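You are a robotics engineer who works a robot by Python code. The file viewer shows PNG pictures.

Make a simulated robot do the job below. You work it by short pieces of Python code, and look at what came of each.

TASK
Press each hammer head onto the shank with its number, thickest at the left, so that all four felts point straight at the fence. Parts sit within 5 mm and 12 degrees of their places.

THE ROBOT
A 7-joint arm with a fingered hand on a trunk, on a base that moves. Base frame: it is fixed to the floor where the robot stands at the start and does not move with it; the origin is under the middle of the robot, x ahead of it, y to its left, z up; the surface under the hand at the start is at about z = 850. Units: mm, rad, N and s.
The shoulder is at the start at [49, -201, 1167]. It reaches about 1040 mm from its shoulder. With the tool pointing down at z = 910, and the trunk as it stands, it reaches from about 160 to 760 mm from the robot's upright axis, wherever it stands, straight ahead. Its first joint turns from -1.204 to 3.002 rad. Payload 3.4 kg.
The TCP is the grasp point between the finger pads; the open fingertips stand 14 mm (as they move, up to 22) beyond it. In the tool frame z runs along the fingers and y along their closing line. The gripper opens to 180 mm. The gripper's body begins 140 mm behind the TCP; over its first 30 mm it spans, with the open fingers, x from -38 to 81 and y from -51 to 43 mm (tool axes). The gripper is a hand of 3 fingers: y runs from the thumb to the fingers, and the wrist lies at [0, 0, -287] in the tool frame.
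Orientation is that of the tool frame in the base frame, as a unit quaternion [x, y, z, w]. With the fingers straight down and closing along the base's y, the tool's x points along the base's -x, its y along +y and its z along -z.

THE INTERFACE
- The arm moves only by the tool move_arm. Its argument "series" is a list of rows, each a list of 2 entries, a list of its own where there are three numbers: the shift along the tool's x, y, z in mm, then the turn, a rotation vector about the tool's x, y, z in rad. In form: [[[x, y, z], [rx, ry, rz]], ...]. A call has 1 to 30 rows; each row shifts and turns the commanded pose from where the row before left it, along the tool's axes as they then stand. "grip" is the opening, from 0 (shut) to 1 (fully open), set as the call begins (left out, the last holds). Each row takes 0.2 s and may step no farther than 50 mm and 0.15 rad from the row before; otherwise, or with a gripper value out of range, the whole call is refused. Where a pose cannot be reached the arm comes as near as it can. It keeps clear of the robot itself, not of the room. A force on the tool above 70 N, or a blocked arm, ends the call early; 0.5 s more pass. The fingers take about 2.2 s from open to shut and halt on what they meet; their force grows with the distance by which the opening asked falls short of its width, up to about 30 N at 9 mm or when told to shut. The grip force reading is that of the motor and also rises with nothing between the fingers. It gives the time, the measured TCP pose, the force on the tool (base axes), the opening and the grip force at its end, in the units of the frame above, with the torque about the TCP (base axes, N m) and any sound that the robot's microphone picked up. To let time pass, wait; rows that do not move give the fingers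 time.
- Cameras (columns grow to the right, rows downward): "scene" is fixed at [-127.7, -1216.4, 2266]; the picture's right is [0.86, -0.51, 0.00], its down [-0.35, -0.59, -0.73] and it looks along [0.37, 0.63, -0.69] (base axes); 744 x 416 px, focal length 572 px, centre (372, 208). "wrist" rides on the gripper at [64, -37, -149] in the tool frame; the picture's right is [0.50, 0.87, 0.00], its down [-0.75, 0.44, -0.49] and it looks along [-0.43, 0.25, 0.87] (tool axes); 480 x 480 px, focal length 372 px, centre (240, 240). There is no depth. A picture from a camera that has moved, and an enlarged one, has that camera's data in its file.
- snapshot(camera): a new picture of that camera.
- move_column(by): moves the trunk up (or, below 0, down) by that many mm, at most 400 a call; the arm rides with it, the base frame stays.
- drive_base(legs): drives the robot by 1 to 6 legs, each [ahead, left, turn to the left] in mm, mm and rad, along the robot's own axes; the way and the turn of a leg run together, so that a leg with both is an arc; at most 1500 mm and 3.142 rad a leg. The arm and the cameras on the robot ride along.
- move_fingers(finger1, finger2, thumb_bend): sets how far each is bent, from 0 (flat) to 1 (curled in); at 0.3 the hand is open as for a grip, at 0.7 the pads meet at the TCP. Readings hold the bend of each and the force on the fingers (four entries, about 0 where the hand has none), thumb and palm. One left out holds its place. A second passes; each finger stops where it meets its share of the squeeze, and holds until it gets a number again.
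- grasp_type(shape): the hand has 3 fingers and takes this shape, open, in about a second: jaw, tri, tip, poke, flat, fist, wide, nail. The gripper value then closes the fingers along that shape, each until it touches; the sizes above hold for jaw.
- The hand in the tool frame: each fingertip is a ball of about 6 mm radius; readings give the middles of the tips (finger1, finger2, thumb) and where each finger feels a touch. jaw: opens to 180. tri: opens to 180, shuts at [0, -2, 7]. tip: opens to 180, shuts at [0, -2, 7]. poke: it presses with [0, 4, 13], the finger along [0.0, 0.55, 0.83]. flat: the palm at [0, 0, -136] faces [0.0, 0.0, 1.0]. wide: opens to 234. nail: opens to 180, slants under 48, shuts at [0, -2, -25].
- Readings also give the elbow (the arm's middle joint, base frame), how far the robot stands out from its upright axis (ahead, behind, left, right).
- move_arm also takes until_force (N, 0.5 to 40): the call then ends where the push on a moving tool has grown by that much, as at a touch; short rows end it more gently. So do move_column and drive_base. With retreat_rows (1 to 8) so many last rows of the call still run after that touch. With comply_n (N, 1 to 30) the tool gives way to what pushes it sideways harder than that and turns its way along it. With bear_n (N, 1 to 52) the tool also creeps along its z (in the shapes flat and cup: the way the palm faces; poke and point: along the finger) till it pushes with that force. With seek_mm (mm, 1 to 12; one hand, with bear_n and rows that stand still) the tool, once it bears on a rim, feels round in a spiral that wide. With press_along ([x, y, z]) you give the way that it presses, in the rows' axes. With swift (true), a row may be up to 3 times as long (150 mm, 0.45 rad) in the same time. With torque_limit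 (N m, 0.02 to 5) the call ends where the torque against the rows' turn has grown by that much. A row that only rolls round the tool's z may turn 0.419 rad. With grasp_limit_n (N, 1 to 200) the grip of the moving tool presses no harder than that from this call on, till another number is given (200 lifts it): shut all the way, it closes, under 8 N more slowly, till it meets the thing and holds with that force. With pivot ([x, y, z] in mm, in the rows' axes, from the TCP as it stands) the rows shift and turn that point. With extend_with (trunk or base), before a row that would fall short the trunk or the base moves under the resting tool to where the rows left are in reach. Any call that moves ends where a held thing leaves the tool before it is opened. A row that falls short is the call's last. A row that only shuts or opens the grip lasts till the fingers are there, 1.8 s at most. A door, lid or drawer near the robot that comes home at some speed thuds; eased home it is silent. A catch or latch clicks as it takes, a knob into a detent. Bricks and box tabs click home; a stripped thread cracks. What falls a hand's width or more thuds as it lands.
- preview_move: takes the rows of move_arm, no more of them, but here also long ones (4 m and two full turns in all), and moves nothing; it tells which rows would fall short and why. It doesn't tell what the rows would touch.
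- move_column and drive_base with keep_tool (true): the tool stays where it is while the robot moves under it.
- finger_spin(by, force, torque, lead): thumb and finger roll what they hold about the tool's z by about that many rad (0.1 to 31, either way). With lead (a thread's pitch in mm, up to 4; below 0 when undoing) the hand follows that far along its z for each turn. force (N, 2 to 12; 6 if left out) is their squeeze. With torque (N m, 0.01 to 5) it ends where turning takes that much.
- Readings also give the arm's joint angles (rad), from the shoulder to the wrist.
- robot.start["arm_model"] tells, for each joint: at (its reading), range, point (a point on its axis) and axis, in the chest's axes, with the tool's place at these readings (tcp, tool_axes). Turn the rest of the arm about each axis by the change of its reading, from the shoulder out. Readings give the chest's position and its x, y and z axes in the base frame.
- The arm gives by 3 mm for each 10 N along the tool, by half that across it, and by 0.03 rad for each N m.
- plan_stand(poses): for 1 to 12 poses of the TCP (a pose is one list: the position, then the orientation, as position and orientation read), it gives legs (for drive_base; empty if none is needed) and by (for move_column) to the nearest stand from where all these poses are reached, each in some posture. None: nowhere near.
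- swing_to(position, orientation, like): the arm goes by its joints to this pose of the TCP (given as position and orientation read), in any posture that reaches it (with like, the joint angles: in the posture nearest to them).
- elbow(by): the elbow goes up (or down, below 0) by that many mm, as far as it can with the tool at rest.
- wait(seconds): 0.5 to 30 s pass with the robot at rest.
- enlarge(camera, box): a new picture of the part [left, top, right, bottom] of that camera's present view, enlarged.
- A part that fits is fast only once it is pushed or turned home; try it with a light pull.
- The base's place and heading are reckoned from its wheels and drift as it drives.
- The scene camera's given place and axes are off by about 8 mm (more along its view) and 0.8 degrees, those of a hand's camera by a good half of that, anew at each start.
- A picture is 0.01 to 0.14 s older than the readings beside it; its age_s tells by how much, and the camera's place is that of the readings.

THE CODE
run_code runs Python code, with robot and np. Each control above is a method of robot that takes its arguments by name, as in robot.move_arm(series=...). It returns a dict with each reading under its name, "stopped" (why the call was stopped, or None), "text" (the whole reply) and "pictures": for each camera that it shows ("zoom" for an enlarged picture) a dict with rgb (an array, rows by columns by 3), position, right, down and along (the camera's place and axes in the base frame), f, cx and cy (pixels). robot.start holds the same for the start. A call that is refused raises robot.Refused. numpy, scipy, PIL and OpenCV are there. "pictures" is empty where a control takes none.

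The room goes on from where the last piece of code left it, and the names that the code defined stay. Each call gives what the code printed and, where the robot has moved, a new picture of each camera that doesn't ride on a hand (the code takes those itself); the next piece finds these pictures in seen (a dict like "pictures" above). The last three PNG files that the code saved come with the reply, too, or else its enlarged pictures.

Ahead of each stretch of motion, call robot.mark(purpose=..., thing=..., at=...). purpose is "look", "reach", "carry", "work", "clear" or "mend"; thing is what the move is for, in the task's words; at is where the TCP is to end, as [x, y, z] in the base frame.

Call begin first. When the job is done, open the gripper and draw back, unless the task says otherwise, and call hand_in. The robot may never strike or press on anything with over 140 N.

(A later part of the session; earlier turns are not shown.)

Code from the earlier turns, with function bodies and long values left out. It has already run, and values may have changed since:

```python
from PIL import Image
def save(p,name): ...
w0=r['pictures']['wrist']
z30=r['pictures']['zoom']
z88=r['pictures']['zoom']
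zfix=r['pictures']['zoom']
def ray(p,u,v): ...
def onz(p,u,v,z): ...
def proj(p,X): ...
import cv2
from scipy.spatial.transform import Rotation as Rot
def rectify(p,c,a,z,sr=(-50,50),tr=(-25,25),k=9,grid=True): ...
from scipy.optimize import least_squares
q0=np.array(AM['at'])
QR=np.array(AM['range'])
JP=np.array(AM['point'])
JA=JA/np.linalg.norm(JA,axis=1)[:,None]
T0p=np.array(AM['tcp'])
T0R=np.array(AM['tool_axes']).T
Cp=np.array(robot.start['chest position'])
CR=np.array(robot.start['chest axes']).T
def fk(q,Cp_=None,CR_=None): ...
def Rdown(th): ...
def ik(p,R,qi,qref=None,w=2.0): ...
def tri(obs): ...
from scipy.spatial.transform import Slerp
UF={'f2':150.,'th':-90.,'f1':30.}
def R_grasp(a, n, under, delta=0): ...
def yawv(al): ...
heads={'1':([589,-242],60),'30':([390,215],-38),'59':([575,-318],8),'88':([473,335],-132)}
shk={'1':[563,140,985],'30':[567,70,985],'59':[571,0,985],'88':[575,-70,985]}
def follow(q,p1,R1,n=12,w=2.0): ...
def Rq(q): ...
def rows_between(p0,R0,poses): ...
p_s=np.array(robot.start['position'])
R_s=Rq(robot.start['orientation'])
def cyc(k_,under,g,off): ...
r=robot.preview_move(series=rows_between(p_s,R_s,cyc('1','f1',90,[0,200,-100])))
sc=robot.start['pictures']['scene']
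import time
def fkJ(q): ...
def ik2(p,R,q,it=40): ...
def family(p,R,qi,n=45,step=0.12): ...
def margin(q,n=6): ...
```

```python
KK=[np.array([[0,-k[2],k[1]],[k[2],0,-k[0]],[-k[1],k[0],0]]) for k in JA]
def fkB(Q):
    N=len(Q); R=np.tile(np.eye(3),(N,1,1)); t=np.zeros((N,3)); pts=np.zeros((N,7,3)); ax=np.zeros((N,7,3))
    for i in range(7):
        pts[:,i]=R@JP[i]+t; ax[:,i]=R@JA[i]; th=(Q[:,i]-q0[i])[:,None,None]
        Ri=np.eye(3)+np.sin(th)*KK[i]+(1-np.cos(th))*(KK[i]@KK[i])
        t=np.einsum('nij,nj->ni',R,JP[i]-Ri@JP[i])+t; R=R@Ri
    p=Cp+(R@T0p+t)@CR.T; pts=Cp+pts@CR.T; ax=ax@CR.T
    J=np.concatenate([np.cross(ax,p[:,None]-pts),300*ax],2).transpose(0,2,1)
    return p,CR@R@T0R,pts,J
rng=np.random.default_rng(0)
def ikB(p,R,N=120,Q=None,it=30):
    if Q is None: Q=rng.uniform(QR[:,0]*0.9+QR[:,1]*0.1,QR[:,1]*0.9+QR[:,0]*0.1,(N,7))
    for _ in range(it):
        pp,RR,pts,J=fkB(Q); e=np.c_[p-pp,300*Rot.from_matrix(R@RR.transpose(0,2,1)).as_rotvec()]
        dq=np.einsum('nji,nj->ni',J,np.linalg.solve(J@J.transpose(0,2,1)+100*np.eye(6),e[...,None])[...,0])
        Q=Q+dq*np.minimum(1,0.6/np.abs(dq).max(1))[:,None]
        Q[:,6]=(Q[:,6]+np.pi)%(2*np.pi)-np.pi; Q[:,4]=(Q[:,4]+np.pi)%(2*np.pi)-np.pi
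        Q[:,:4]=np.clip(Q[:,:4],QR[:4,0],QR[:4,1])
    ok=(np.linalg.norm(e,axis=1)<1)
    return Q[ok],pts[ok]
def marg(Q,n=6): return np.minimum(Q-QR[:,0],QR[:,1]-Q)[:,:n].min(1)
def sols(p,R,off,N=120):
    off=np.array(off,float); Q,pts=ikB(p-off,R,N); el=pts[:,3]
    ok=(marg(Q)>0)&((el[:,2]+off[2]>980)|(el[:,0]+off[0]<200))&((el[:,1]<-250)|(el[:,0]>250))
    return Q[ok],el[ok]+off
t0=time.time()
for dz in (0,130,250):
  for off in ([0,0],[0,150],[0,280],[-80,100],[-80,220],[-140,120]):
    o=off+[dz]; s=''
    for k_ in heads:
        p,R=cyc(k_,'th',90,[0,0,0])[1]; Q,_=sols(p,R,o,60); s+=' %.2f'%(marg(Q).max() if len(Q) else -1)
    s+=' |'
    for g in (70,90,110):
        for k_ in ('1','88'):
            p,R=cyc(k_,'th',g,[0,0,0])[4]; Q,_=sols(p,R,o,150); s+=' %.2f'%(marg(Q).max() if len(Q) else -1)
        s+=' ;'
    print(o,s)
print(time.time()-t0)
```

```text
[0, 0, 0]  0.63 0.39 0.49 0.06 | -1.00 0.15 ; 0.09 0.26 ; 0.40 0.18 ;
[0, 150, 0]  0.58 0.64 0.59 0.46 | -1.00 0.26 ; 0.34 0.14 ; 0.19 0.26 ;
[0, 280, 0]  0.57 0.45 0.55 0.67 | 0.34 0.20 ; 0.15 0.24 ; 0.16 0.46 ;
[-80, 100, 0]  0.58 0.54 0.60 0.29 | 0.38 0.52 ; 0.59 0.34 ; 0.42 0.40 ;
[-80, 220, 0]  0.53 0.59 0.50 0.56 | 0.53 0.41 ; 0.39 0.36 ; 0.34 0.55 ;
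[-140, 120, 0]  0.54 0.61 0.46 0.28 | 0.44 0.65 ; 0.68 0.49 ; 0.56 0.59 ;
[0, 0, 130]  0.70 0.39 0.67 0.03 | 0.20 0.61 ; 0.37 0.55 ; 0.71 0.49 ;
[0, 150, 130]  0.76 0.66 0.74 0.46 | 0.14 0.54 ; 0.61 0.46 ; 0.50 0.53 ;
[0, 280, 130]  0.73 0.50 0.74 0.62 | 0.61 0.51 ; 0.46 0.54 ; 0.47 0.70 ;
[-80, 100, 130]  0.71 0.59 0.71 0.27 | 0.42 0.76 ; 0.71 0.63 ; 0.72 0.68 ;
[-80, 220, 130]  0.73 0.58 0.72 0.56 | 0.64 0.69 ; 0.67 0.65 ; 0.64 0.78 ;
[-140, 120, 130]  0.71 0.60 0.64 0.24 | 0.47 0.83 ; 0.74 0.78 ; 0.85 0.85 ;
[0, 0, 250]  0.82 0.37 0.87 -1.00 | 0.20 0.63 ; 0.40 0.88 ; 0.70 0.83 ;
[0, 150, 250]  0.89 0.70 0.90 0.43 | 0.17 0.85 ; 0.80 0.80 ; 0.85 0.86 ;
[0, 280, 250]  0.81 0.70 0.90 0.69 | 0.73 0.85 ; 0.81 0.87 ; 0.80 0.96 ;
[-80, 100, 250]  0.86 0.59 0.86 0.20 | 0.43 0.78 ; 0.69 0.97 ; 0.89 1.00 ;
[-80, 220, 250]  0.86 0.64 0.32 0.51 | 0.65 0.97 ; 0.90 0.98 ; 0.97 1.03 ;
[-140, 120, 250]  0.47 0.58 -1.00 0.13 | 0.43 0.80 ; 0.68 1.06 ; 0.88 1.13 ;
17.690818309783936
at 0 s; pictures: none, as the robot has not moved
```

```python
def plan(off,g,under,order=('1','30','59','88'),N=250):
    layers=[[(q0,None)]]; names=['start']
    Ls=[q0[None]]; 
    for k_ in order:
        c=cyc(k_,under,g,[0,0,0])
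        for nm,(p,R) in (('pick',c[1]),('place',c[4])):
            Q,el=sols(p,R,off,N); ok=marg(Q,7)>0.25; Ls.append(Q[ok]); names.append(nm+k_)
        Q,el=sols(np.array(shk[k_],float),Rdown(0),off,N); ok=marg(Q)>0.25; Q=Q[ok]
        # any of six headings
        QQ=[]
        for j in range(6):
            A=Q.copy(); A[:,6]=(A[:,6]-np.radians(g+3+60*j)+np.pi)%(2*np.pi)-np.pi
            QQ.append(A[(A[:,6]>-2.8)&(A[:,6]+np.radians(g)<2.8)])
        Ls.append(np.vstack(QQ)); names.append('top'+k_)
    W=np.array([1.5,1.5,1,1.2,.7,.7,.5]); cost=np.zeros(1); back=[]
    if min(len(L) for L in Ls)==0: return None
    for i in range(1,len(Ls)):
        A=Ls[i-1].copy()
        if names[i-1].startswith('top'): A[:,6]+=np.radians(g)
        D=np.linalg.norm((A[:,None]-Ls[i][None])*W,axis=2)+cost[:,None]
        back.append(D.argmin(0)); cost=D.min(0)+2*np.maximum(0,0.55-marg(Ls[i]))
    j=cost.argmin(); tot=cost[j]; path=[]
    for i in range(len(Ls)-1,0,-1):
        path.insert(0,(names[i],Ls[i][j])); j=back[i-1][j]
    return tot,path
t0=time.time(); res={}
for off in ([-40,220,180],[0,200,120]):
  for g in (70,90,110):
    for under in UF:
        r=plan(off,g,under,N=150); res[(tuple(off),g,under)]=r
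        print(off,g,under,None if r is None else round(r[0],1))
print(time.time()-t0)
for key in sorted([k for k in res if res[k]],key=lambda k:res[k][0])[:3]:
    print(key)
    for n_,q in res[key][1]: print('  ',n_,q,(fkJ(q)[2][3]+key[0]).round())
```

```text
[-40, 220, 180] 70 f2 24.5
[-40, 220, 180] 70 th 26.2
[-40, 220, 180] 70 f1 24.4
[-40, 220, 180] 90 f2 23.2
[-40, 220, 180] 90 th 24.8
[-40, 220, 180] 90 f1 22.5
[-40, 220, 180] 110 f2 22.9
[-40, 220, 180] 110 th 25.1
[-40, 220, 180] 110 f1 22.1
[0, 200, 120] 70 f2 28.2
[0, 200, 120] 70 th 28.5
[0, 200, 120] 70 f1 27.3
[0, 200, 120] 90 f2 26.0
[0, 200, 120] 90 th 26.6
[0, 200, 120] 90 f1 25.0
[0, 200, 120] 110 f2 24.8
[0, 200, 120] 110 th 26.3
[0, 200, 120] 110 f1 24.1
24.104466676712036
((-40, 220, 180), 110, 'f1')
   pick1 [ 1.51  0.88 -1.92  0.9  -1.34  1.14  1.56] [ 271. -259. 1294.]
   place1 [ 1.03  0.84 -1.96  1.85 -1.18 -1.09  0.19] [ 225. -248. 1171.]
   top1 [ 1.49  0.56 -1.53  1.77  1.41 -1.54 -0.24] [ 346. -158. 1287.]
   pick30 [ 1.26  0.54 -1.71  2.1   1.09 -1.46  1.76] [ 325. -151. 1205.]
   place30 [ 1.1   0.98 -2.04  1.83 -1.28 -1.04  0.37] [ 202. -285. 1208.]
   top30 [ 1.65  0.66 -1.74  1.4  -1.55  1.39  0.34] [ 332. -191. 1335.]
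   pick59 [ 1.4   0.91 -1.75  0.67 -1.37  1.2   2.22] [ 260. -264. 1273.]
   place59 [ 1.09  1.13 -1.97  1.78 -1.44 -0.94  0.56] [ 162. -316. 1231.]
   top59 [ 1.61  0.78 -1.68  1.39 -1.58  1.42 -0.84] [ 303. -229. 1327.]
   pick88 [ 1.46  0.15 -1.8   1.34 -1.72  1.28 -0.12] [ 383.   -9. 1260.]
   place88 [ 1.17  1.22 -2.04  1.7  -1.59 -0.92  0.79] [ 140. -333. 1259.]
   top88 [ 1.68  0.88 -1.79  1.35 -1.52  1.37  0.06] [ 279. -256. 1343.]
((-40, 220, 180), 90, 'f1')
   pick1 [ 1.47  0.89 -1.83  0.9  -1.41  1.17  1.57] [ 268. -260. 1286.]
   place1 [ 0.94  0.61 -1.92  1.83 -0.9  -1.51 -0.05] [ 249. -178. 1119.]
   top1 [ 1.57  0.56 -1.64  1.77  1.46 -1.47  0.12] [ 350. -158. 1311.]
   pick30 [ 1.33  0.53 -1.79  2.11  1.12 -1.4   1.78] [ 334. -149. 1226.]
   place30 [ 1.04  0.77 -2.03  1.87 -0.92 -1.47  0.08] [ 239. -228. 1161.]
   top30 [ 1.53  0.7  -1.58  1.8   1.44 -1.5  -1.04] [ 321. -203. 1303.]
   pick59 [ 1.26  0.95 -1.43  1.12  1.44 -1.3  -0.5 ] [ 240. -275. 1253.]
   place59 [ 0.92  0.96 -1.86  1.87 -1.04 -1.29  0.14] [ 183. -277. 1172.]
   top59 [ 1.75  0.76 -1.91  1.39 -1.46  1.31 -1.54] [ 308. -224. 1361.]
   pick88 [ 1.42  0.16 -1.74  1.35 -1.77  1.32 -0.13] [ 380.  -12. 1248.]
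   place88 [ 1.1   1.08 -2.06  1.84 -1.08 -1.26  0.33] [ 175. -306. 1222.]
   top88 [ 1.53  0.92 -1.58  1.75  1.47 -1.47  0.79] [ 266. -267. 1312.]
((-40, 220, 180), 110, 'f2')
   pick1 [ 1.54  0.88 -1.99  0.9  -1.3   1.12 -0.54] [ 274. -257. 1300.]
   place1 [ 1.06  0.83 -2.01  1.85 -1.16 -1.11 -1.89] [ 231. -246. 1176.]
   top1 [ 1.56  0.56 -1.63  1.77  1.46 -1.48 -2.32] [ 349. -158. 1309.]
   pick30 [ 1.35  0.53 -1.81  2.11  1.13 -1.38 -0.3 ] [ 337. -148. 1233.]
   place30 [ 1.12  0.98 -2.06  1.83 -1.27 -1.05 -1.72] [ 205. -284. 1211.]
   top30 [ 1.66  0.66 -1.76  1.4  -1.54  1.38 -1.76] [ 333. -191. 1340.]
   pick59 [ 1.46  0.9  -1.9   0.68 -1.26  1.17  0.12] [ 263. -264. 1283.]
   place59 [ 1.06  1.13 -1.94  1.78 -1.45 -0.93 -1.53] [ 159. -316. 1229.]
   top59 [ 1.64  0.78 -1.73  1.39 -1.56  1.4  -1.88] [ 304. -229. 1334.]
   pick88 [ 1.45  0.15 -1.79  1.34 -1.73  1.28 -2.22] [ 383.   -9. 1258.]
   place88 [ 1.09  1.24 -1.93  1.7  -1.62 -0.88 -1.3 ] [ 132. -335. 1253.]
   top88 [ 1.57  0.89 -1.61  1.35 -1.61  1.44 -0.98] [ 275. -258. 1319.]
at 0 s; pictures: none, as the robot has not moved
```

```python
print('cart',onz(sc,50,334,0),onz(sc,62,315,100),onz(sc,0,347,100),onz(sc,50,277,800))
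# outlines, s from the felt's base toward its tip, t toward the strip (top)
FL={'1':(49,17,12.2),'30':(44.5,14,10),'59':(40,11,7.9),'88':(35.5,8,5.8)}
def outline(k_):
    L,W,B=FL[k_]
    u=[(0,B/W),(0.24,0.91),(0.49,1),(0.69,0.9),(0.85,0.62),(0.955,0.31),(1,0)]
    up=[(-36,6),(0,6)]+[(a*L,b*W) for a,b in u]
    return np.array(up+[(s,-t) for s,t in up[-2::-1]])
def sdist(P,X):
    A=P;B=np.roll(P,-1,0);d=B-A;tt=np.clip(((X-A)*d).sum(1)/np.maximum((d*d).sum(1),1e-9),0,1);C=A+tt[:,None]*d
    D=np.linalg.norm(X-C,axis=1);i=D.argmin();return D[i],(X-C[i])/D[i]
GR={}
for k_ in FL:
    P=outline(k_); step=FL[k_][2]-6
    sA=-np.sqrt(36-(6-min(step,6))**2) if step>0.5 else -4.
    def tri3(x):
        c=x[:2];r=x[2];d=np.radians(x[3])
        return [c+r*np.array([np.sin(d+j),-np.cos(d+j)]) for j in (0,2*np.pi/3,4*np.pi/3)] # under,B,A
    def f(x):
        U,B_,A=tri3(x); return [A[0]-sA,A[1]-12,sdist(P,U)[0]-6,sdist(P,B_)[0]-6]
    s=least_squares(f,[15,3,24,5]); GR[k_]=s.x
    U,B_,A=tri3(s.x); print(k_,'centre,r,delta',s.x,'U',U,sdist(P,U)[1],'B',B_,sdist(P,B_)[1],'A',A)
```

```text
cart [-640.61  883.87    0.  ] [-554.22  873.93  100.  ] [-817.69  830.66  100.  ] [-424.83  381.68  800.  ]
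1 centre,r,delta [18.43  2.85 26.09  9.46] U [ 22.72 -22.89] [-0.12 -0.99] B [38.57 19.43] [0.52 0.85] A [-6. 12.]
30 centre,r,delta [15.86  3.27 23.22  7.92] U [ 19.06 -19.73] [-0.11 -0.99] B [34.18 17.54] [0.48 0.88] A [-5.66 12.  ]
59 centre,r,delta [13.98  3.5  20.23  5.16] U [ 15.8  -16.65] [-0.1 -1. ] B [30.52 15.15] [0.43 0.9 ] A [-4.38 12.  ]
88 centre,r,delta [11.33  3.8  17.39  1.87] U [ 11.9  -13.57] [-0.08 -1.  ] B [26.1  12.98] [0.27 0.96] A [-4. 12.]
at 0 s; pictures: none, as the robot has not moved
```

```python
LOG=[]
def show(r,keys=('time','position','orientation','contact_force','torque','opening','grasp_force','bend','finger forces','fingertips','joint angles','elbow')):
    global ST
    ST=r; LOG.append({k:v for k,v in r.items() if k!='pictures'})
    print('stopped:',r['stopped']); 
    for k in keys:
        if k in r: print(' ',k,r[k])
robot.mark(purpose='reach',thing='hammer head 30',at=[403,205,850])
r=robot.move_column(by=180,keep_tool=True); show(r)
r=robot.drive_base(legs=[[-40,220,0]]); show(r); print(r['text'])
r=robot.snapshot(camera='wrist'); w1=r['pictures']['wrist']; save(w1,'a.png'); print(r['text']); print({k:v for k,v in w1.items() if k!='rgb'})
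```

```text
stopped: None
  time 3.3
  position [432.0, 97.7, 1150.4]
  orientation [0.0, 1.0, 0.001, 0.0]
  contact_force [0.4, -0.1, -0.1]
  torque [-0.03, -0.04, -0.03]
  opening 179.8
  grasp_force 0.0
  bend [0.3, 0.3, 0.3]
  finger forces [0.0, 0.0, 0.0, 0.0, 0.1, 0.1]
  fingertips [[83.4, 48.1, 6.7], [-82.6, 47.8, 7.4], [-0.3, -96.1, 6.5]]
  joint angles [1.747, 0.225, -1.55, 1.604, -1.401, 1.625, 2.955]
  elbow [397.2, -253.6, 1415.8]
stopped: None
  time 5.6
  position [393.3, 319.5, 1152.1]
  orientation [0.0, 1.0, 0.001, 0.0]
  contact_force [0.6, -0.9, -0.4]
  torque [0.01, 0.0, -0.01]
  opening 179.8
  grasp_force 0.1
  bend [0.3, 0.3, 0.3]
  finger forces [0.0, 0.1, 0.0, 0.0, 0.0, 0.0]
  fingertips [[83.4, 48.1, 6.7], [-82.6, 47.8, 7.4], [-0.3, -96.1, 6.5]]
  joint angles [1.749, 0.225, -1.55, 1.604, -1.4, 1.625, 2.957]
  elbow [359.8, -32.0, 1415.6]
time: 5.6
position: [393.3, 319.5, 1152.1]
orientation: [0.0, 1.0, 0.001, 0.0]
contact_force: [0.6, -0.9, -0.4]
torque: [0.01, 0.0, -0.01]
opening: 179.8
grasp_force: 0.1
shape: jaw
bend: [0.3, 0.3, 0.3]
finger forces: [0.0, 0.1, 0.0, 0.0, 0.0, 0.0]
fingertips: [[83.4, 48.1, 6.7], [-82.6, 47.8, 7.4], [-0.3, -96.1, 6.5]]
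joint angles: [1.749, 0.225, -1.55, 1.604, -1.4, 1.625, 2.957]
elbow: [359.8, -32.0, 1415.6]
trunk travel left (down, up): [-455.0, 88.0]
robot x, y, heading: [-39.4, 225.2, -0.003]
stands out: [542.0, 278.0, 252.0, 319.0]
chest position: [-33.6, 220.6, 1348.4]
chest axes: [[1.0, 0.0004, -0.0073], [-0.0004, 1.0, 0.0017], [0.0073, -0.0017, 1.0]]
taken
{'position': array([ 329. ,  282.9, 1299.6]), 'right': array([-0.5 ,  0.87,  0.  ]), 'down': array([0.76, 0.43, 0.49]), 'along': array([ 0.42,  0.25, -0.87]), 'f': 372.5, 'cx': 240.0, 'cy': 240.0, 'age_s': 0.04}
at 6 s; pictures: scene, a.png
```

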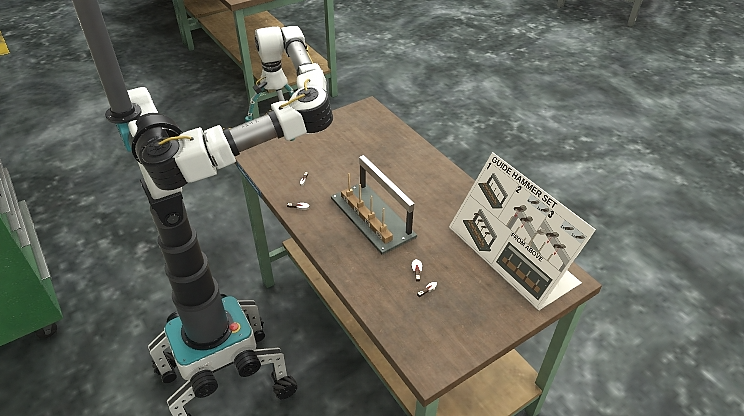

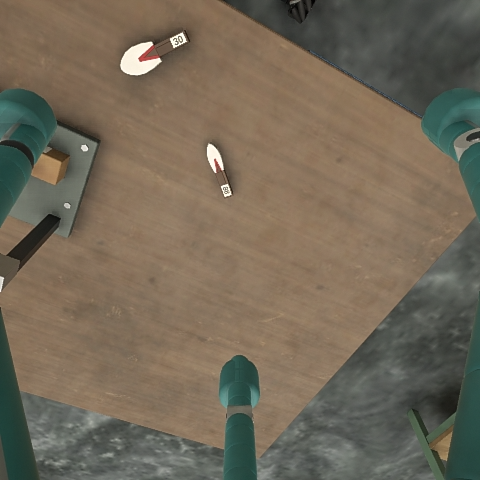

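```python
def mosaic(cam,box,k=6):
    # sharp picture of a box of the camera's view, stitched from enlarged tiles
    W,H=(480,480) if cam=='wrist' else (744,416)
    tw,th=W/k,H/k
    l,t,r_,b=box; tiles=[]
    xs=np.arange(l,r_,int(tw)-2); ys=np.arange(t,b,int(th)-2)
    base=robot.snapshot(camera=cam)['pictures'][cam]
    out=np.zeros((int((b-t)*k),int((r_-l)*k),3),np.uint8)
    f=base['f']*k; cx=(base['cx']-l)*k; cy=(base['cy']-t)*k
    U,V=np.meshgrid(np.arange(out.shape[1])+.5,np.arange(out.shape[0])+.5)
    for y in ys:
        for x in xs:
            x0=int(min(x,W-int(tw))); y0=int(min(y,H-int(th)))
            z=robot.enlarge(camera=cam,box=[x0,y0,x0+int(tw),y0+int(th)])['pictures']['zoom']
            s=z['f']/f; mu=((U-cx)*s+z['cx']-.5).astype(np.float32); mv=((V-cy)*s+z['cy']-.5).astype(np.float32)
            ok=(mu>=-.01)&(mv>=-.01)&(mu<=z['rgb'].shape[1]-.99)&(mv<=z['rgb'].shape[0]-.99)
            im=cv2.remap(np.asarray(z['rgb']).astype(np.uint8),mu,mv,cv2.INTER_LINEAR,borderMode=cv2.BORDER_REPLICATE)
            out[ok]=im[ok]
    p={k_:np.array(base[k_],float) for k_ in ('position','right','down','along')}
    p.update(rgb=out,f=f,cx=cx,cy=cy,native=base['rgb'],st=LOG[-1]); return p
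t0=time.time()
S1=mosaic('scene',[275,145,450,305]); print(time.time()-t0)
W1=mosaic('wrist',[20,20,250,250]); print(time.time()-t0)
save(S1,'a.png'); save(W1,'b.png')
print([W1[k] for k in ('position','right','down','along')], repr(W1['right'][0]))
print(robot.wait.__doc__)
```

```text
6.6623756885528564
15.134001731872559
[array([ 329. ,  282.9, 1299.6]), array([-0.5 ,  0.87,  0.  ]), array([0.76, 0.43, 0.49]), array([ 0.42,  0.25, -0.87])] np.float64(-0.4992)
None
at 6 s; pictures: a.png, b.png
```

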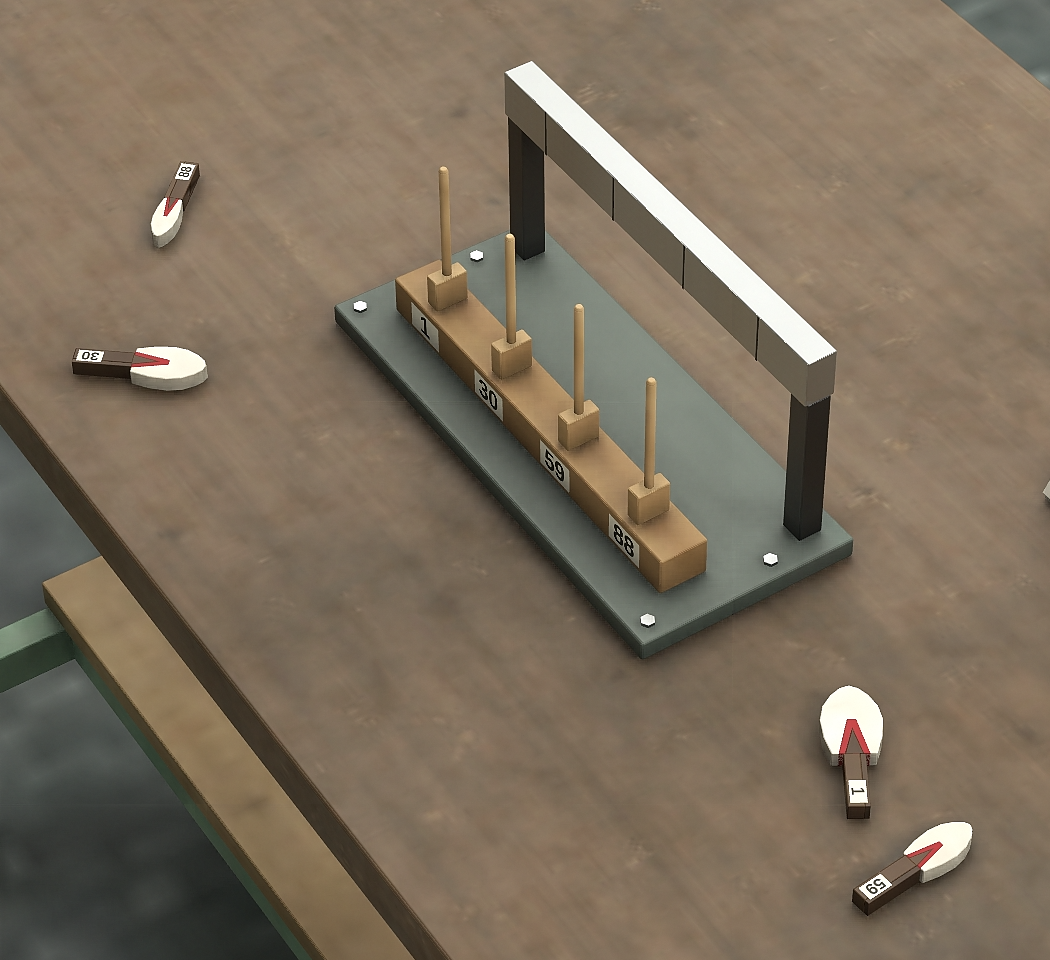

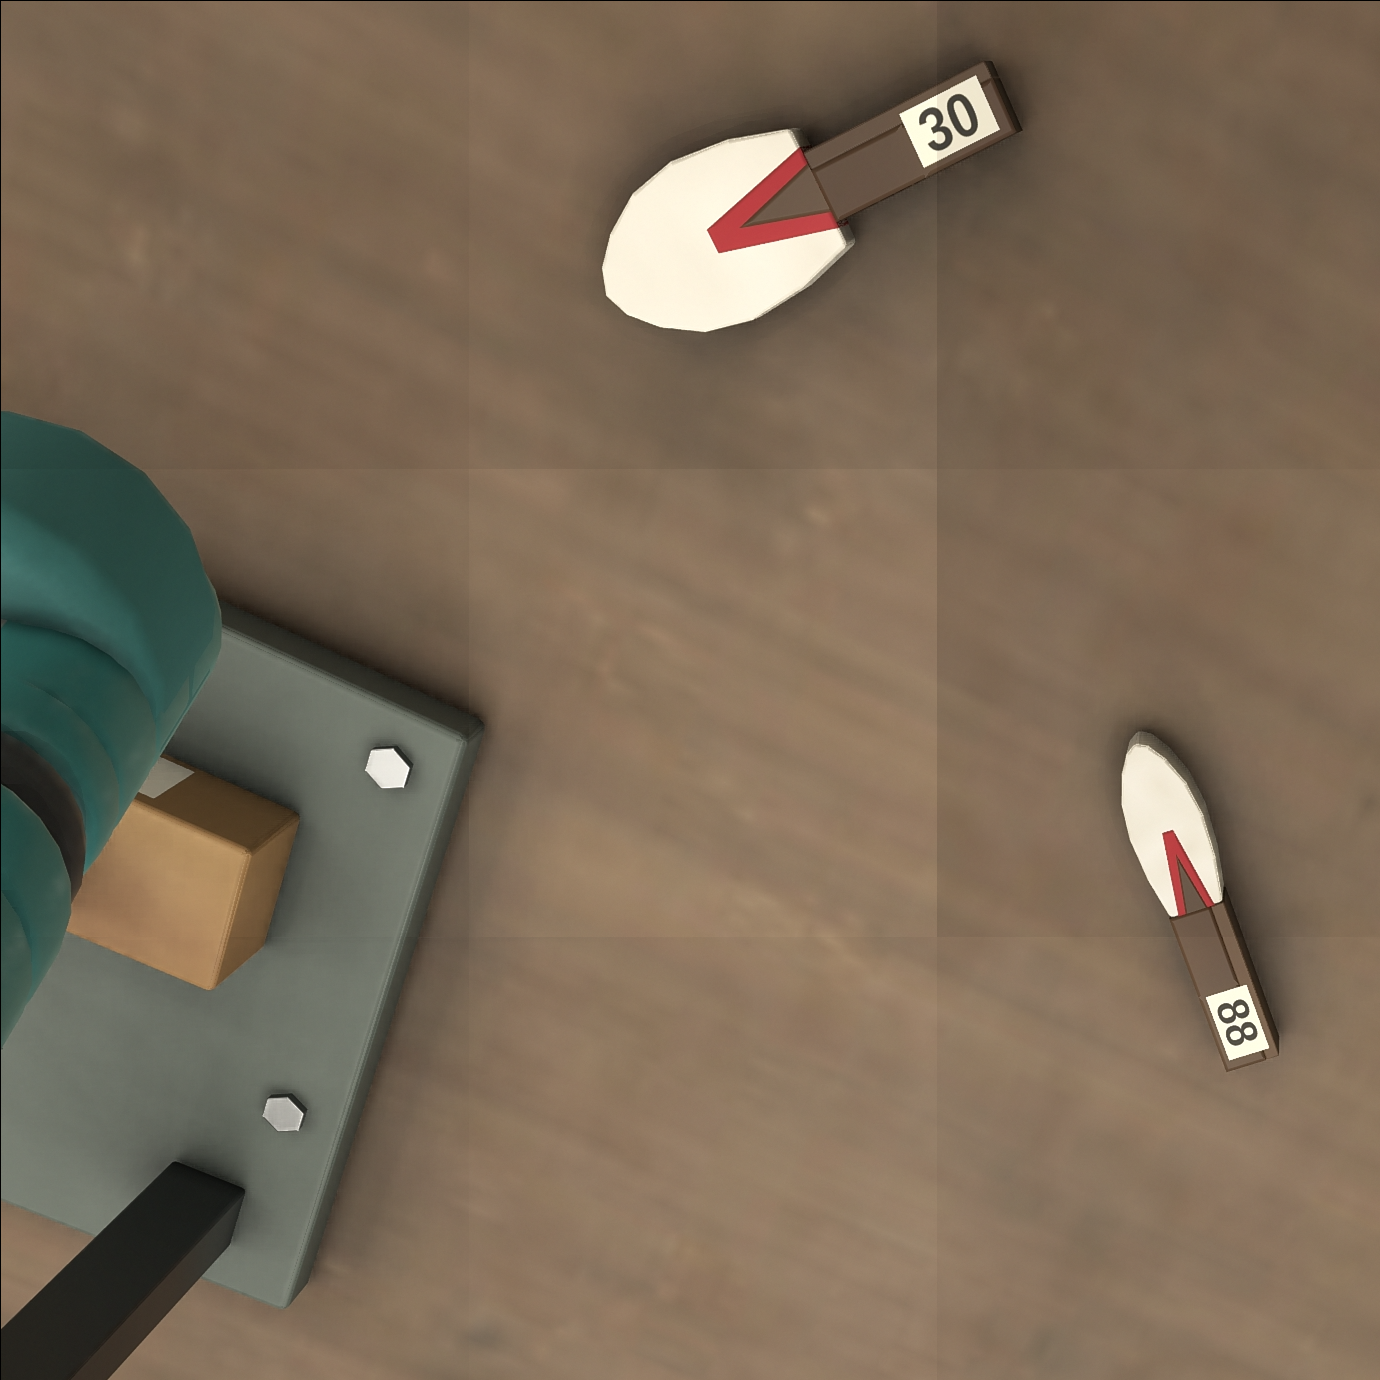

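```python
from scipy.ndimage import map_coordinates, gaussian_filter
def gray(p,ch=1):
    key='_g%s'%ch
    if key not in p:
        im=np.asarray(p['rgb']).astype(np.float32)
        g=im[...,ch] if isinstance(ch,int) else (im[...,0]-im[...,1] if ch=='rg' else im[...,0]-im[...,2])
        p[key]=gaussian_filter(g,0.8)
    return p[key]
def edge(p,A,B,sign,w=5,ch=1,lo=.12,hi=.88,minpts=5,ming=2.):
    # line near pixel segment A-B; sign=+1: brighter on the side of normal (dy,-dx)
    A=np.array(A,float);B=np.array(B,float);L=np.linalg.norm(B-A);d=(B-A)/L;n=np.array([d[1],-d[0]])
    ts=np.linspace(lo,hi,int(np.clip(L/1.5,7,60))); os_=np.arange(-w,w+.01,.25)
    X=A+ts[:,None,None]*L*d+os_[None,:,None]*n
    H,W=p['rgb'].shape[:2]
    v=map_coordinates(gray(p,ch),[X[...,1]-.5,X[...,0]-.5],order=1,mode='nearest')
    g=np.gradient(v,.25,axis=1); g=np.abs(g) if sign==0 else g*sign
    g=gaussian_filter(g,(0,1.5)); i=g.argmax(1); ok=(i>2)&(i<len(os_)-3)&(g.max(1)>ming)
    c=X[:,len(os_)//2]; ok&=(c[:,0]>w)&(c[:,0]<W-w)&(c[:,1]>w)&(c[:,1]<H-w)
    if ok.sum()<minpts: return None
    o=np.array([ (lambda s:(os_[s]*g[j,s]**2).sum()/(g[j,s]**2).sum())(slice(max(i[j]-4,0),i[j]+5)) for j in np.where(ok)[0]]); t=ts[ok]
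    best=None
    for _ in range(40):
        a,b=rng.choice(len(t),2,replace=False); k=(o[a]-o[b])/(t[a]-t[b]); inl=np.abs(o-o[a]-k*(t-t[a]))<.6
        if best is None or inl.sum()>best.sum(): best=inl
    if best.sum()<max(minpts,.35*len(ts)): return None
    k=np.polyfit(t[best],o[best],1); t0_,t1_=t[best].min(),t[best].max()
    return np.array([A+tt*L*d+np.polyval(k,tt)*n for tt in (t0_,t1_)])
def blob(p,uv,rad,fr=.6):
    g=gray(p,2); u,v=int(uv[0]),int(uv[1]); s=g[v-rad:v+rad+1,u-rad:u+rad+1]; m=s>(np.median(s[[0,-1]])*(1-fr)+np.percentile(s,97)*fr)
    y,x=np.nonzero(m); return np.array([x.mean()+u-rad+.5,y.mean()+v-rad+.5])
# ---- parameters (name: [value, prior, sigma])
PAR={}
def par(n,v,s): 
    v=np.atleast_1d(np.array(v,float)); PAR[n]=[v.copy(),v.copy(),np.broadcast_to(np.array(s,float),v.shape).copy()]
par('he',[0]*6,[3,3,4,.006,.006,.006]); par('scn',[0]*6,[8,8,14,.014,.014,.014]); par('odo',[0]*3,[4,4,.004])
par('zt',850,8); par('fx',[569,35,.055],[30,30,.1]); par('sp',70,5); par('htip',132,15)
par('scr',[-34,50,147,12],[10,10,10,3]); par('fen',[70,115,145],[15,15,15]); par('thick',10,.15)
par('lab',[-34,-18.5,4.7],[1,1,.5]); par('mould',[-36,6],[1,.3])
for k_,(c,al) in heads.items():
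    par('h'+k_,[c[0],c[1],np.radians(al)],[30,30,.2])
for k_,v in {'1':(24.5,2.5,8.2),'30':(22,2.1,6.7),'59':(19.5,1.6,5.2),'88':(17,1.1,3.8)}.items(): par('V'+k_,v,[1,.5,.5])
IDX={'1':1.5,'30':.5,'59':-.5,'88':-1.5}
def cur(): return {k:v[0] for k,v in PAR.items()}
def Rv(v): return cv2.Rodrigues(np.array(v,float))[0]
def fixpt(P,x,y,z):
    c,s=np.cos(P['fx'][2]),np.sin(P['fx'][2]); return np.array([P['fx'][0]+c*x-s*y,P['fx'][1]+s*x+c*y,P['zt'][0]+z])
def headpose(P,k_):  # origin: felt's base, mid thickness ; columns a,h,n
    x,y,al=P['h'+k_]; a=np.array([np.cos(al),np.sin(al),0]); n=np.array([0,0,1.])
    return np.array([x,y,P['zt'][0]+P['thick'][0]/2]),np.column_stack([a,np.cross(a,n),n])
def headsegs(P,k_):  # (A,B,inside-is-brighter) in head coordinates s,t,n ; listed so the inside lies on one side
    l0,l1,lw=P['lab']; vs,vt,vb=P['V'+k_]; z=P['thick'][0]/2+.15
    return [((l0,lw,z),(l1,lw,z),1),((l1,lw,z),(l1,-lw,z),1),((l1,-lw,z),(l0,-lw,z),1),((l0,-lw,z),(l0,lw,z),1),
            ((0,vb,z),(vs,vt,z),-1),((vs,vt,z),(vs,-vt,z),-1),((vs,-vt,z),(0,-vb,z),-1)]
CAMS={}
def addcam(name,p,kind):
    CAMS[name]=(np.array(p['position'],float),Rot.from_matrix(np.column_stack([p['right'],p['down'],p['along']])).as_matrix(),kind)
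    if kind!='scene': par('n'+name,[0]*6,[.8,.8,.8,.0025,.0025,.0025])
def campose(P,name):
    o,R,kind=CAMS[name]
    if kind=='scene': return o+R@P['scn'][:3],R@Rv(P['scn'][3:])
    e=P['he']+P['n'+name]; o=o+R@e[:3]; R=R@Rv(e[3:])
    if kind=='pre': Z=Rv([0,0,P['odo'][2]]); o=Z@o+[P['odo'][0],P['odo'][1],0]; R=Z@R
    return o,R
def cpic(P,name,p):
    o,R=campose(P,name); q=dict(p); q.update(position=o,right=R[:,0],down=R[:,1],along=R[:,2]); return q
OBS=[]  # (tag,cam,intrinsics,kind,fn,meas,sigma)
def pj(cam,K,X):
    Y=(np.asarray(X)-cam[0])@cam[1]; return Y[...,:2]/Y[...,2:]*K[0]+K[1:]
def Kof(p): return np.array([p['f'],p['cx'],p['cy']])
def resid(P,obs):
    cams={}; out=[]
    for tag,cn,K,kind,fn,m,sg in obs:
        if cn not in cams: cams[cn]=campose(P,cn)
        uv=pj(cams[cn],K,fn(P))
        if kind=='pt': out.append((uv-m)/sg)
        else:
            d=uv[1]-uv[0]; d=d/np.linalg.norm(d); out.append(((m-uv[0])@np.array([d[1],-d[0]]))/sg)
    return out
def solve(free=None,obs=None,verbose=True,nfev=25):
    obs=OBS if obs is None else obs; free=list(PAR) if free is None else free; P=cur()
    pr=np.concatenate([PAR[k][1] for k in free]); sg=np.concatenate([PAR[k][2] for k in free]); x0=(np.concatenate([PAR[k][0] for k in free])-pr)/sg
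    def un(x):
        v=pr+x*sg;i=0;Q=dict(P)
        for k in free: n=len(PAR[k][0]);Q[k]=v[i:i+n];i+=n
        return Q
    def f(x):
        r=np.concatenate(resid(un(x),obs)); r=np.sign(r)*np.sqrt(2*4*(np.sqrt(1+r*r/4)-1)+1e-12)
        return np.r_[r,x]
    s=least_squares(f,x0,method='lm',max_nfev=nfev*(len(x0)+1)); Q=un(s.x)
    for k in free: PAR[k][0]=Q[k]
    sd=np.sqrt(np.diag(np.linalg.inv(s.jac.T@s.jac)))*sg; global SD; SD={};i=0
    for k in free: n=len(PAR[k][0]);SD[k]=sd[i:i+n];i+=n
    if verbose:
        rs=resid(Q,obs); print('rms',np.sqrt(np.mean(np.concatenate(rs)**2)),'bad',[(o[0],o[1],r.round(1).tolist()) for o,r in zip(obs,rs) if np.abs(r).max()>3][:12])
def pp(*ks):
    for k in ks: print(k,np.round(PAR[k][0],4).tolist(),'+-',np.round(SD.get(k,0),3).tolist() if k in SD else '')
def addpt(tag,cn,p,fn,uv,sg=1.): OBS.append((tag,cn,Kof(p),'pt',fn,np.array(uv,float),sg))
def f_scr(fb,lr): return lambda P:fixpt(P,P['scr'][fb],lr*P['scr'][2],P['scr'][3])
def f_tip(k_): return lambda P:fixpt(P,0,IDX[k_]*P['sp'][0],P['htip'][0])
def f_mark(k_,j): return lambda P:fixpt(P,P['fen'][0],IDX[k_]*P['sp'][0],P['fen'][1+j])
addcam('S',S1,'scene'); addcam('w0',w0,'pre'); addcam('w1',W1,'wrist')
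for fb,lr,uv in ((0,1,(360,306)),(1,1,(477,255)),(0,-1,(648,620)),(1,-1,(770,559))): addpt('scr','S',S1,f_scr(fb,lr),blob(S1,uv,12),.4)
for fb,uv in ((0,(446,174)),(1,(389,272))): addpt('scr','w0',zfix,f_scr(fb,1),blob(zfix,uv,11),.4)
for fb,uv in ((0,(388,767)),(1,(283,1113))): addpt('scr','w1',W1,f_scr(fb,1),blob(W1,uv,32),.8)
for k_,uv in {'1':(444,170.5),'30':(510.3,238.5),'59':(579.3,308.5),'88':(651.3,382.5)}.items(): addpt('tip','S',S1,f_tip(k_),uv,1)
for k_,uv in {'1':(345.5,291),'30':(214,237),'59':(69,177.5)}.items(): addpt('tip','w0',zfix,f_tip(k_),uv,1)
for k_,uv in {'1':((546,154),(546,112)),'30':((613,220),(613,177)),'59':((683,288),(684,245)),'88':((757,360),(758,316))}.items():
    for j in (0,1): addpt('mark','S',S1,f_mark(k_,j),uv[j],1.2)
for k_,uv in {'1':((296,365),(291,402)),'30':((178,320),(162,355)),'59':((49,271),(24,305))}.items():
    for j in (0,1): addpt('mark','w0',zfix,f_mark(k_,j),uv[j],1.2)
def f_head(k_,which):
    def f(P):
        o,R=headpose(P,k_); z=P['thick'][0]/2
        return o+R@np.array([(P['lab'][0]+P['lab'][1])/2 if which=='L' else P['V'+k_][0],0,z])
    return f
for cn,p,k_,L,V in (('S',S1,'30',(89.5,356),(169,362)),('S',S1,'88',(185,172),(168,215)),('S',S1,'1',(857,791),(852,720)),('S',S1,'59',(875,886),(941,843)),
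                    ('w1',W1,'30',(950,121),(713,241)),('w1',W1,'88',(1237,1022),(1167,831)),('w0',z30,'30',(366,165),(154,254)),('w0',z88,'88',(254,344),(229,182))):
    addpt('init',cn,p,f_head(k_,'L'),L,2); addpt('init',cn,p,f_head(k_,'V'),V,2)
solve()
def measure_head(cn,p,k_,posefn=None,w=4,sg=.5,tag=None):
    posefn=posefn or (lambda P:headpose(P,k_)); P=cur(); cam=campose(P,cn); out=[]
    for i in range(7):
        def fn(P,i=i):
            o,R=posefn(P); A,B,_=headsegs(P,k_)[i]; return o+np.array([A,B])@R.T
        uv=pj(cam,Kof(p),fn(P)); m=edge(p,uv[0],uv[1],headsegs(P,k_)[i][2],w=w,ming=4)
        if m is not None: out.append((tag or 'e%s_%d'%(k_,i),cn,Kof(p),'ln',fn,m,sg))
    return out
for cn,p,ks in (('S',S1,list(heads)),('w1',W1,['30','88']),('w0',z30,['30']),('w0',z88,['88'])):
    for k_ in ks:
        o=measure_head(cn,p,k_,w=2.5 if cn=='S' else 4); print(cn,k_,len(o)); OBS+=o
OBS[:]=[o for o in OBS if o[0]!='init']
solve(); pp(*PAR)
```

```text
rms 0.3101544655813868 bad []
S 1 7
S 30 7
S 59 7
S 88 7
w1 30 7
w1 88 7
w0 30 7
w0 88 7
rms 0.2718026397021715 bad []
he [-0.5555, 0.6733, -1.5461, 0.0026, 0.0046, -0.0004] +- [2.867, 2.809, 3.512, 0.003, 0.003, 0.004]
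scn [-5.1565, 0.0566, 9.3571, -0.0062, -0.0053, -0.005] +- [6.257, 3.975, 10.884, 0.001, 0.003, 0.004]
odo [0.3855, -1.1586, -0.0005] +- [1.653, 2.052, 0.003]
zt [844.4012] +- [4.115]
fx [568.1686, 33.7747, 0.06] +- [3.553, 3.441, 0.004]
sp [70.5723] +- [0.458]
htip [140.3415] +- [1.114]
scr [-33.5723, 49.9719, 154.0189, 15.6828] +- [0.522, 0.644, 0.941, 0.479]
fen [70.1689, 120.7137, 152.5247] +- [0.586, 1.103, 1.203]
thick [9.9867] +- [0.15]
lab [-33.9752, -18.7676, 4.5858] +- [0.466, 0.425, 0.036]
mould [-36.0, 6.0] +- [1.0, 0.3]
h1 [592.5066, -255.4302, 1.0568] +- [4.102, 4.19, 0.006]
h30 [388.7082, 216.6753, -0.6389] +- [3.404, 3.237, 0.004]
h59 [578.6407, -331.813, 0.1396] +- [4.198, 4.458, 0.007]
h88 [472.5304, 339.0003, -2.3007] +- [3.601, 3.467, 0.004]
V1 [23.881, 2.5069, 8.397] +- [0.471, 0.218, 0.227]
V30 [21.7515, 2.0782, 6.9691] +- [0.407, 0.057, 0.108]
V59 [19.398, 1.655, 5.3903] +- [0.457, 0.222, 0.228]
V88 [17.5103, 1.1686, 3.9636] +- [0.407, 0.062, 0.089]
nw0 [-0.0481, -0.0977, 0.153, 0.0005, 0.0008, 0.0005] +- [0.788, 0.76, 0.684, 0.002, 0.002, 0.002]
nw1 [0.0086, 0.1456, -0.2149, -0.0, -0.0, -0.0005] +- [0.788, 0.762, 0.686, 0.002, 0.002, 0.002]
at 6 s; pictures: none, as the robot has not moved
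```

```python
def pose(r=None):
    r=r or ST; return np.array(r['position'],float),Rq(r['orientation'])
def upd_chest():
    global Cp,CR
    Cp=np.array(ST['chest position']); CR=np.array(ST['chest axes']).T
def grasp_pose(k_,z):
    o,R=headpose(cur(),k_); g=GR[k_]; c=o+R[:,0]*g[0]+R[:,1]*g[1]
    return np.array([c[0],c[1],z]),R_grasp(R[:,0],R[:,2],'f1',g[3])
def ease(n): 
    t=np.linspace(0,1,n+1); return (0.5*t+0.5*(3*t*t-2*t**3))[1:]
def line_poses(p0,R0,p1,R1,n,rv=None,fn=ease):
    rv=Rot.from_matrix(R0.T@R1).as_rotvec() if rv is None else rv
    return [(p0+(p1-p0)*t,R0@Rv(rv*t)) for t in fn(n)]
upd_chest()
p0_,R0_=pose(); p1_,R1_=grasp_pose('30',925)
rv=Rot.from_matrix(R0_.T@R1_).as_rotvec(); print(rv,p1_)
roll=rv[2]-2*np.pi
ps=line_poses(p0_,R0_,p1_,R1_,15,rv=np.array([0,0,roll])); rows=rows_between(p0_,R0_,ps)
for rw in rows: rw[1][0]=rw[1][1]=0.
print(max(abs(rw[1][2]) for rw in rows))
pv=robot.preview_move(series=rows); print(pv['text'])
if 'none' in pv['text'].split('\n')[0] or not pv['would fall short']:
    robot.mark(purpose='reach',thing='hammer head 30',at=[float(p1_[0]),float(p1_[1]),865])
    try:
        r=robot.move_arm(series=rows,grip=0.3); show(r)
        r=robot.snapshot(camera='wrist'); save(r['pictures']['wrist'],'a.png')
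    except robot.Refused as e: print('refused',e)
```

```text
[ 0.   -0.    1.82] [399.49 204.59 925.  ]
0.37124655733478606
every row is in reach
fingertips at the last pose, as now bent (base frame): [[465.0, 274.0, 919.0], [423.0, 113.0, 918.0], [305.0, 230.0, 919.0]]
Traceback (most recent call last):
  File "code16", line 23, in <module>
    if 'none' in pv['text'].split('\n')[0] or not pv['would fall short']:
                                                  ~~^^^^^^^^^^^^^^^^^^^^
KeyError: 'would fall short'
at 6 s; pictures: scene
```

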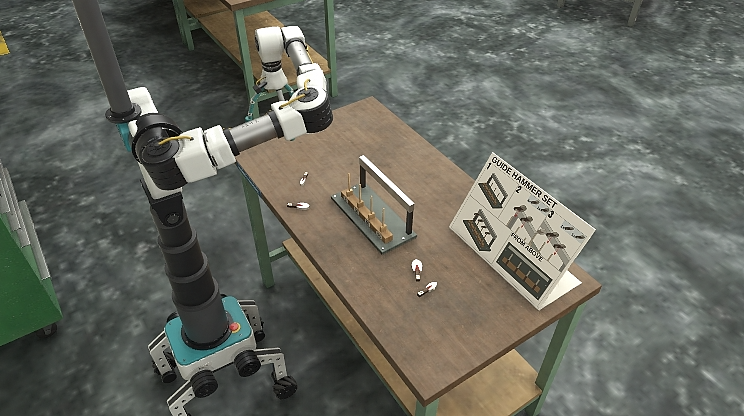

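```python
robot.mark(purpose='reach',thing='hammer head 30',at=[float(p1_[0]),float(p1_[1]),865])
try:
    r=robot.move_arm(series=rows,grip=0.3); show(r); CMD=ps[-1]
    r=robot.snapshot(camera='wrist'); save(r['pictures']['wrist'],'a.png')
except robot.Refused as e: print('refused',e)
```

```text
refused row 1 steps farther than a row can; nothing moved
at 6 s; pictures: scene
```

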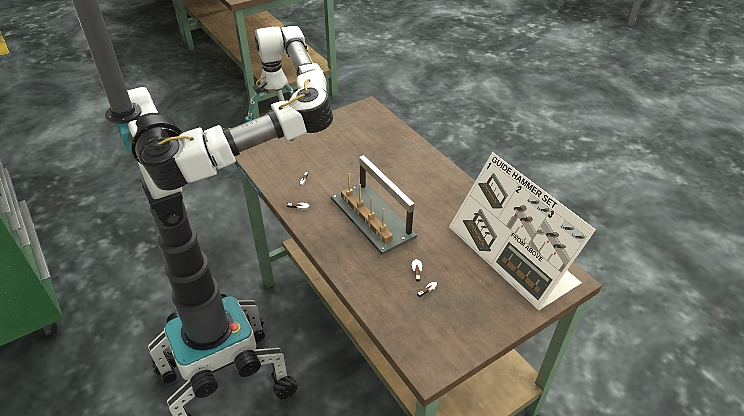

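```python
lin=lambda n:np.linspace(0,1,n+1)[1:]
ps=line_poses(p0_,R0_,p1_,R1_,30,rv=np.array([0,0,roll]),fn=lin); rows=rows_between(p0_,R0_,ps)
r=robot.move_arm(series=rows,grip=0.3); show(r); CMD=ps[-1]
r=robot.snapshot(camera='wrist'); save(r['pictures']['wrist'],'a.png')
```

```text
stopped: None
  time 12.9
  position [399.1, 207.0, 924.1]
  orientation [0.791, 0.611, 0.0, -0.003]
  contact_force [0.8, 0.3, 0.1]
  torque [0.0, 0.0, -0.01]
  opening 53.8
  grasp_force 0.1
  bend [0.58, 0.58, 0.58]
  finger forces [0.0, 0.1, 0.0, 0.0, 0.1, 0.1]
  fingertips [[28.2, 15.7, 7.2], [-29.7, 16.5, 8.3], [-0.7, -32.5, 7.3]]
  joint angles [1.447, 0.487, -1.772, 1.742, -1.728, 1.337, -1.6]
  elbow [332.7, -131.5, 1300.7]
at 13 s; pictures: scene, a.png
```

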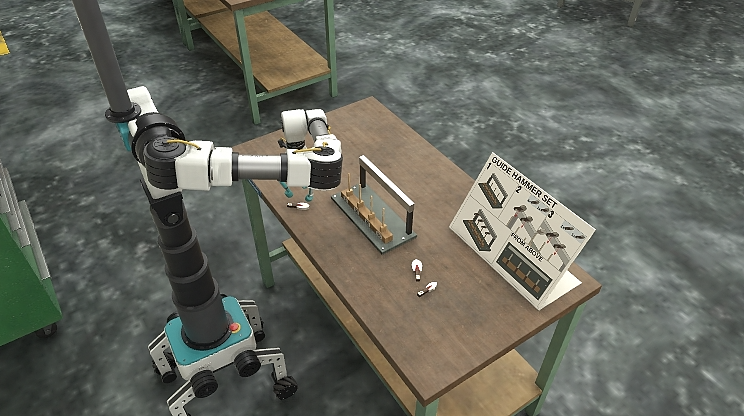

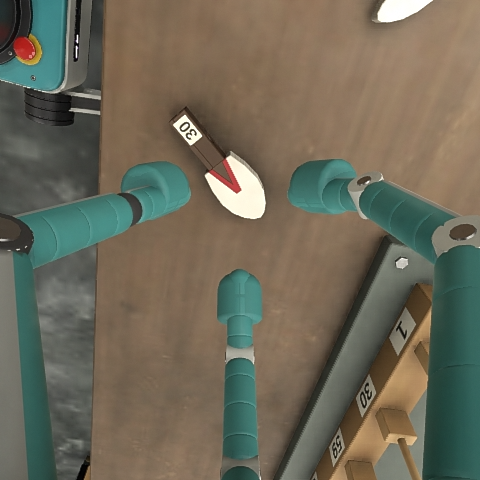

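```python
W2=mosaic('wrist',[110,96,422,330]); addcam('w2',W2,'wrist')
def overlay(p,cn,items,name,box=None,scale=1):
    im=np.ascontiguousarray(p['rgb']).copy(); cam=campose(cur(),cn)
    for X,col in items:
        uv=pj(cam,Kof(p),np.array(X))
        if len(uv)==1: cv2.circle(im,tuple(int(x) for x in uv[0]),3,col,-1)
        else: cv2.polylines(im,[((uv-.5)*16).astype(np.int32)],False,col,1,cv2.LINE_AA,4)
    if box: im=im[box[1]:box[3],box[0]:box[2]]
    if scale!=1: im=cv2.resize(im,None,fx=scale,fy=scale,interpolation=cv2.INTER_AREA if scale<1 else cv2.INTER_CUBIC)
    Image.fromarray(im).save(name)
def head_items(k_,o,R):
    P=cur(); it=[([o+R@np.array(A),o+R@np.array(B)],(0,255,0)) for A,B,_ in headsegs(P,k_)]
    O=outline(k_); O=np.vstack([O,O[:1]])
    it.append(([o+R@np.array([s,t,5]) for s,t in O],(0,0,255))); return it
def ball_items(p,cn,tips):
    # balls placed by the camera's nominal mount and the fitted mount error
    P=cur(); o,R=campose(P,cn); pt,Rt=toolpose(cn); it=[]
    for t in tips:
        c=pt+Rt@np.array(t); v=c-o; v/=np.linalg.norm(v); e1=np.cross(v,[1,0,0.3]);e1/=np.linalg.norm(e1);e2=np.cross(v,e1)
        it.append(([c+6*(np.cos(a)*e1+np.sin(a)*e2) for a in np.linspace(0,2*np.pi,40)],(255,255,0)))
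    return it
print(R_s.T@(w0['position']-p_s), R_s.T@np.column_stack([w0['right'],w0['down'],w0['along']]))
for p in (W1,W2):
    pt,Rt=pose(p['st']); print(Rt.T@(p['position']-pt), np.round(Rt.T@np.column_stack([p['right'],p['down'],p['along']]),4).tolist())
CP_T=np.array([64.2,-37.1,-149.]); 
al_=np.array([-0.4256,0.2457,0.8709]); al_/=np.linalg.norm(al_); ri_=np.array([.5,.8660254,0]); CR_T=np.column_stack([ri_,np.cross(al_,ri_),al_])
def toolpose(cn,P=None):
    P=P or cur(); o,R=campose(P,cn); Rc=CR_T@Rv(P['he'][3:]); pc=CP_T+CR_T@P['he'][:3]
    Rt=R@Rc.T; return o-Rt@pc,Rt
overlay(W2,'w2',head_items('30',*headpose(cur(),'30'))+ball_items(W2,'w2',ST['fingertips'])+[([f_scr(0,1)(cur())],(255,0,0))],'a.png',scale=.7)
r=robot.enlarge(camera='scene',box=[270,160,350,220]); save(r['pictures']['zoom'],'b.png')
```

```text
[  64.3   -37.1  -149.97] [[ 0.5  -0.75 -0.43]
 [ 0.87  0.44  0.24]
 [ 0.   -0.49  0.87]]
[  64.3   -36.3  -147.57] [[0.4992, -0.7556, -0.424], [0.8665, 0.4348, 0.2453], [-0.001, -0.4898, 0.8718]]
[  64.19  -37.58 -148.19] [[0.4996, -0.7527, -0.4286], [0.8663, 0.4357, 0.2447], [0.0026, -0.4934, 0.8697]]
at 13 s; pictures: a.png, b.png
```

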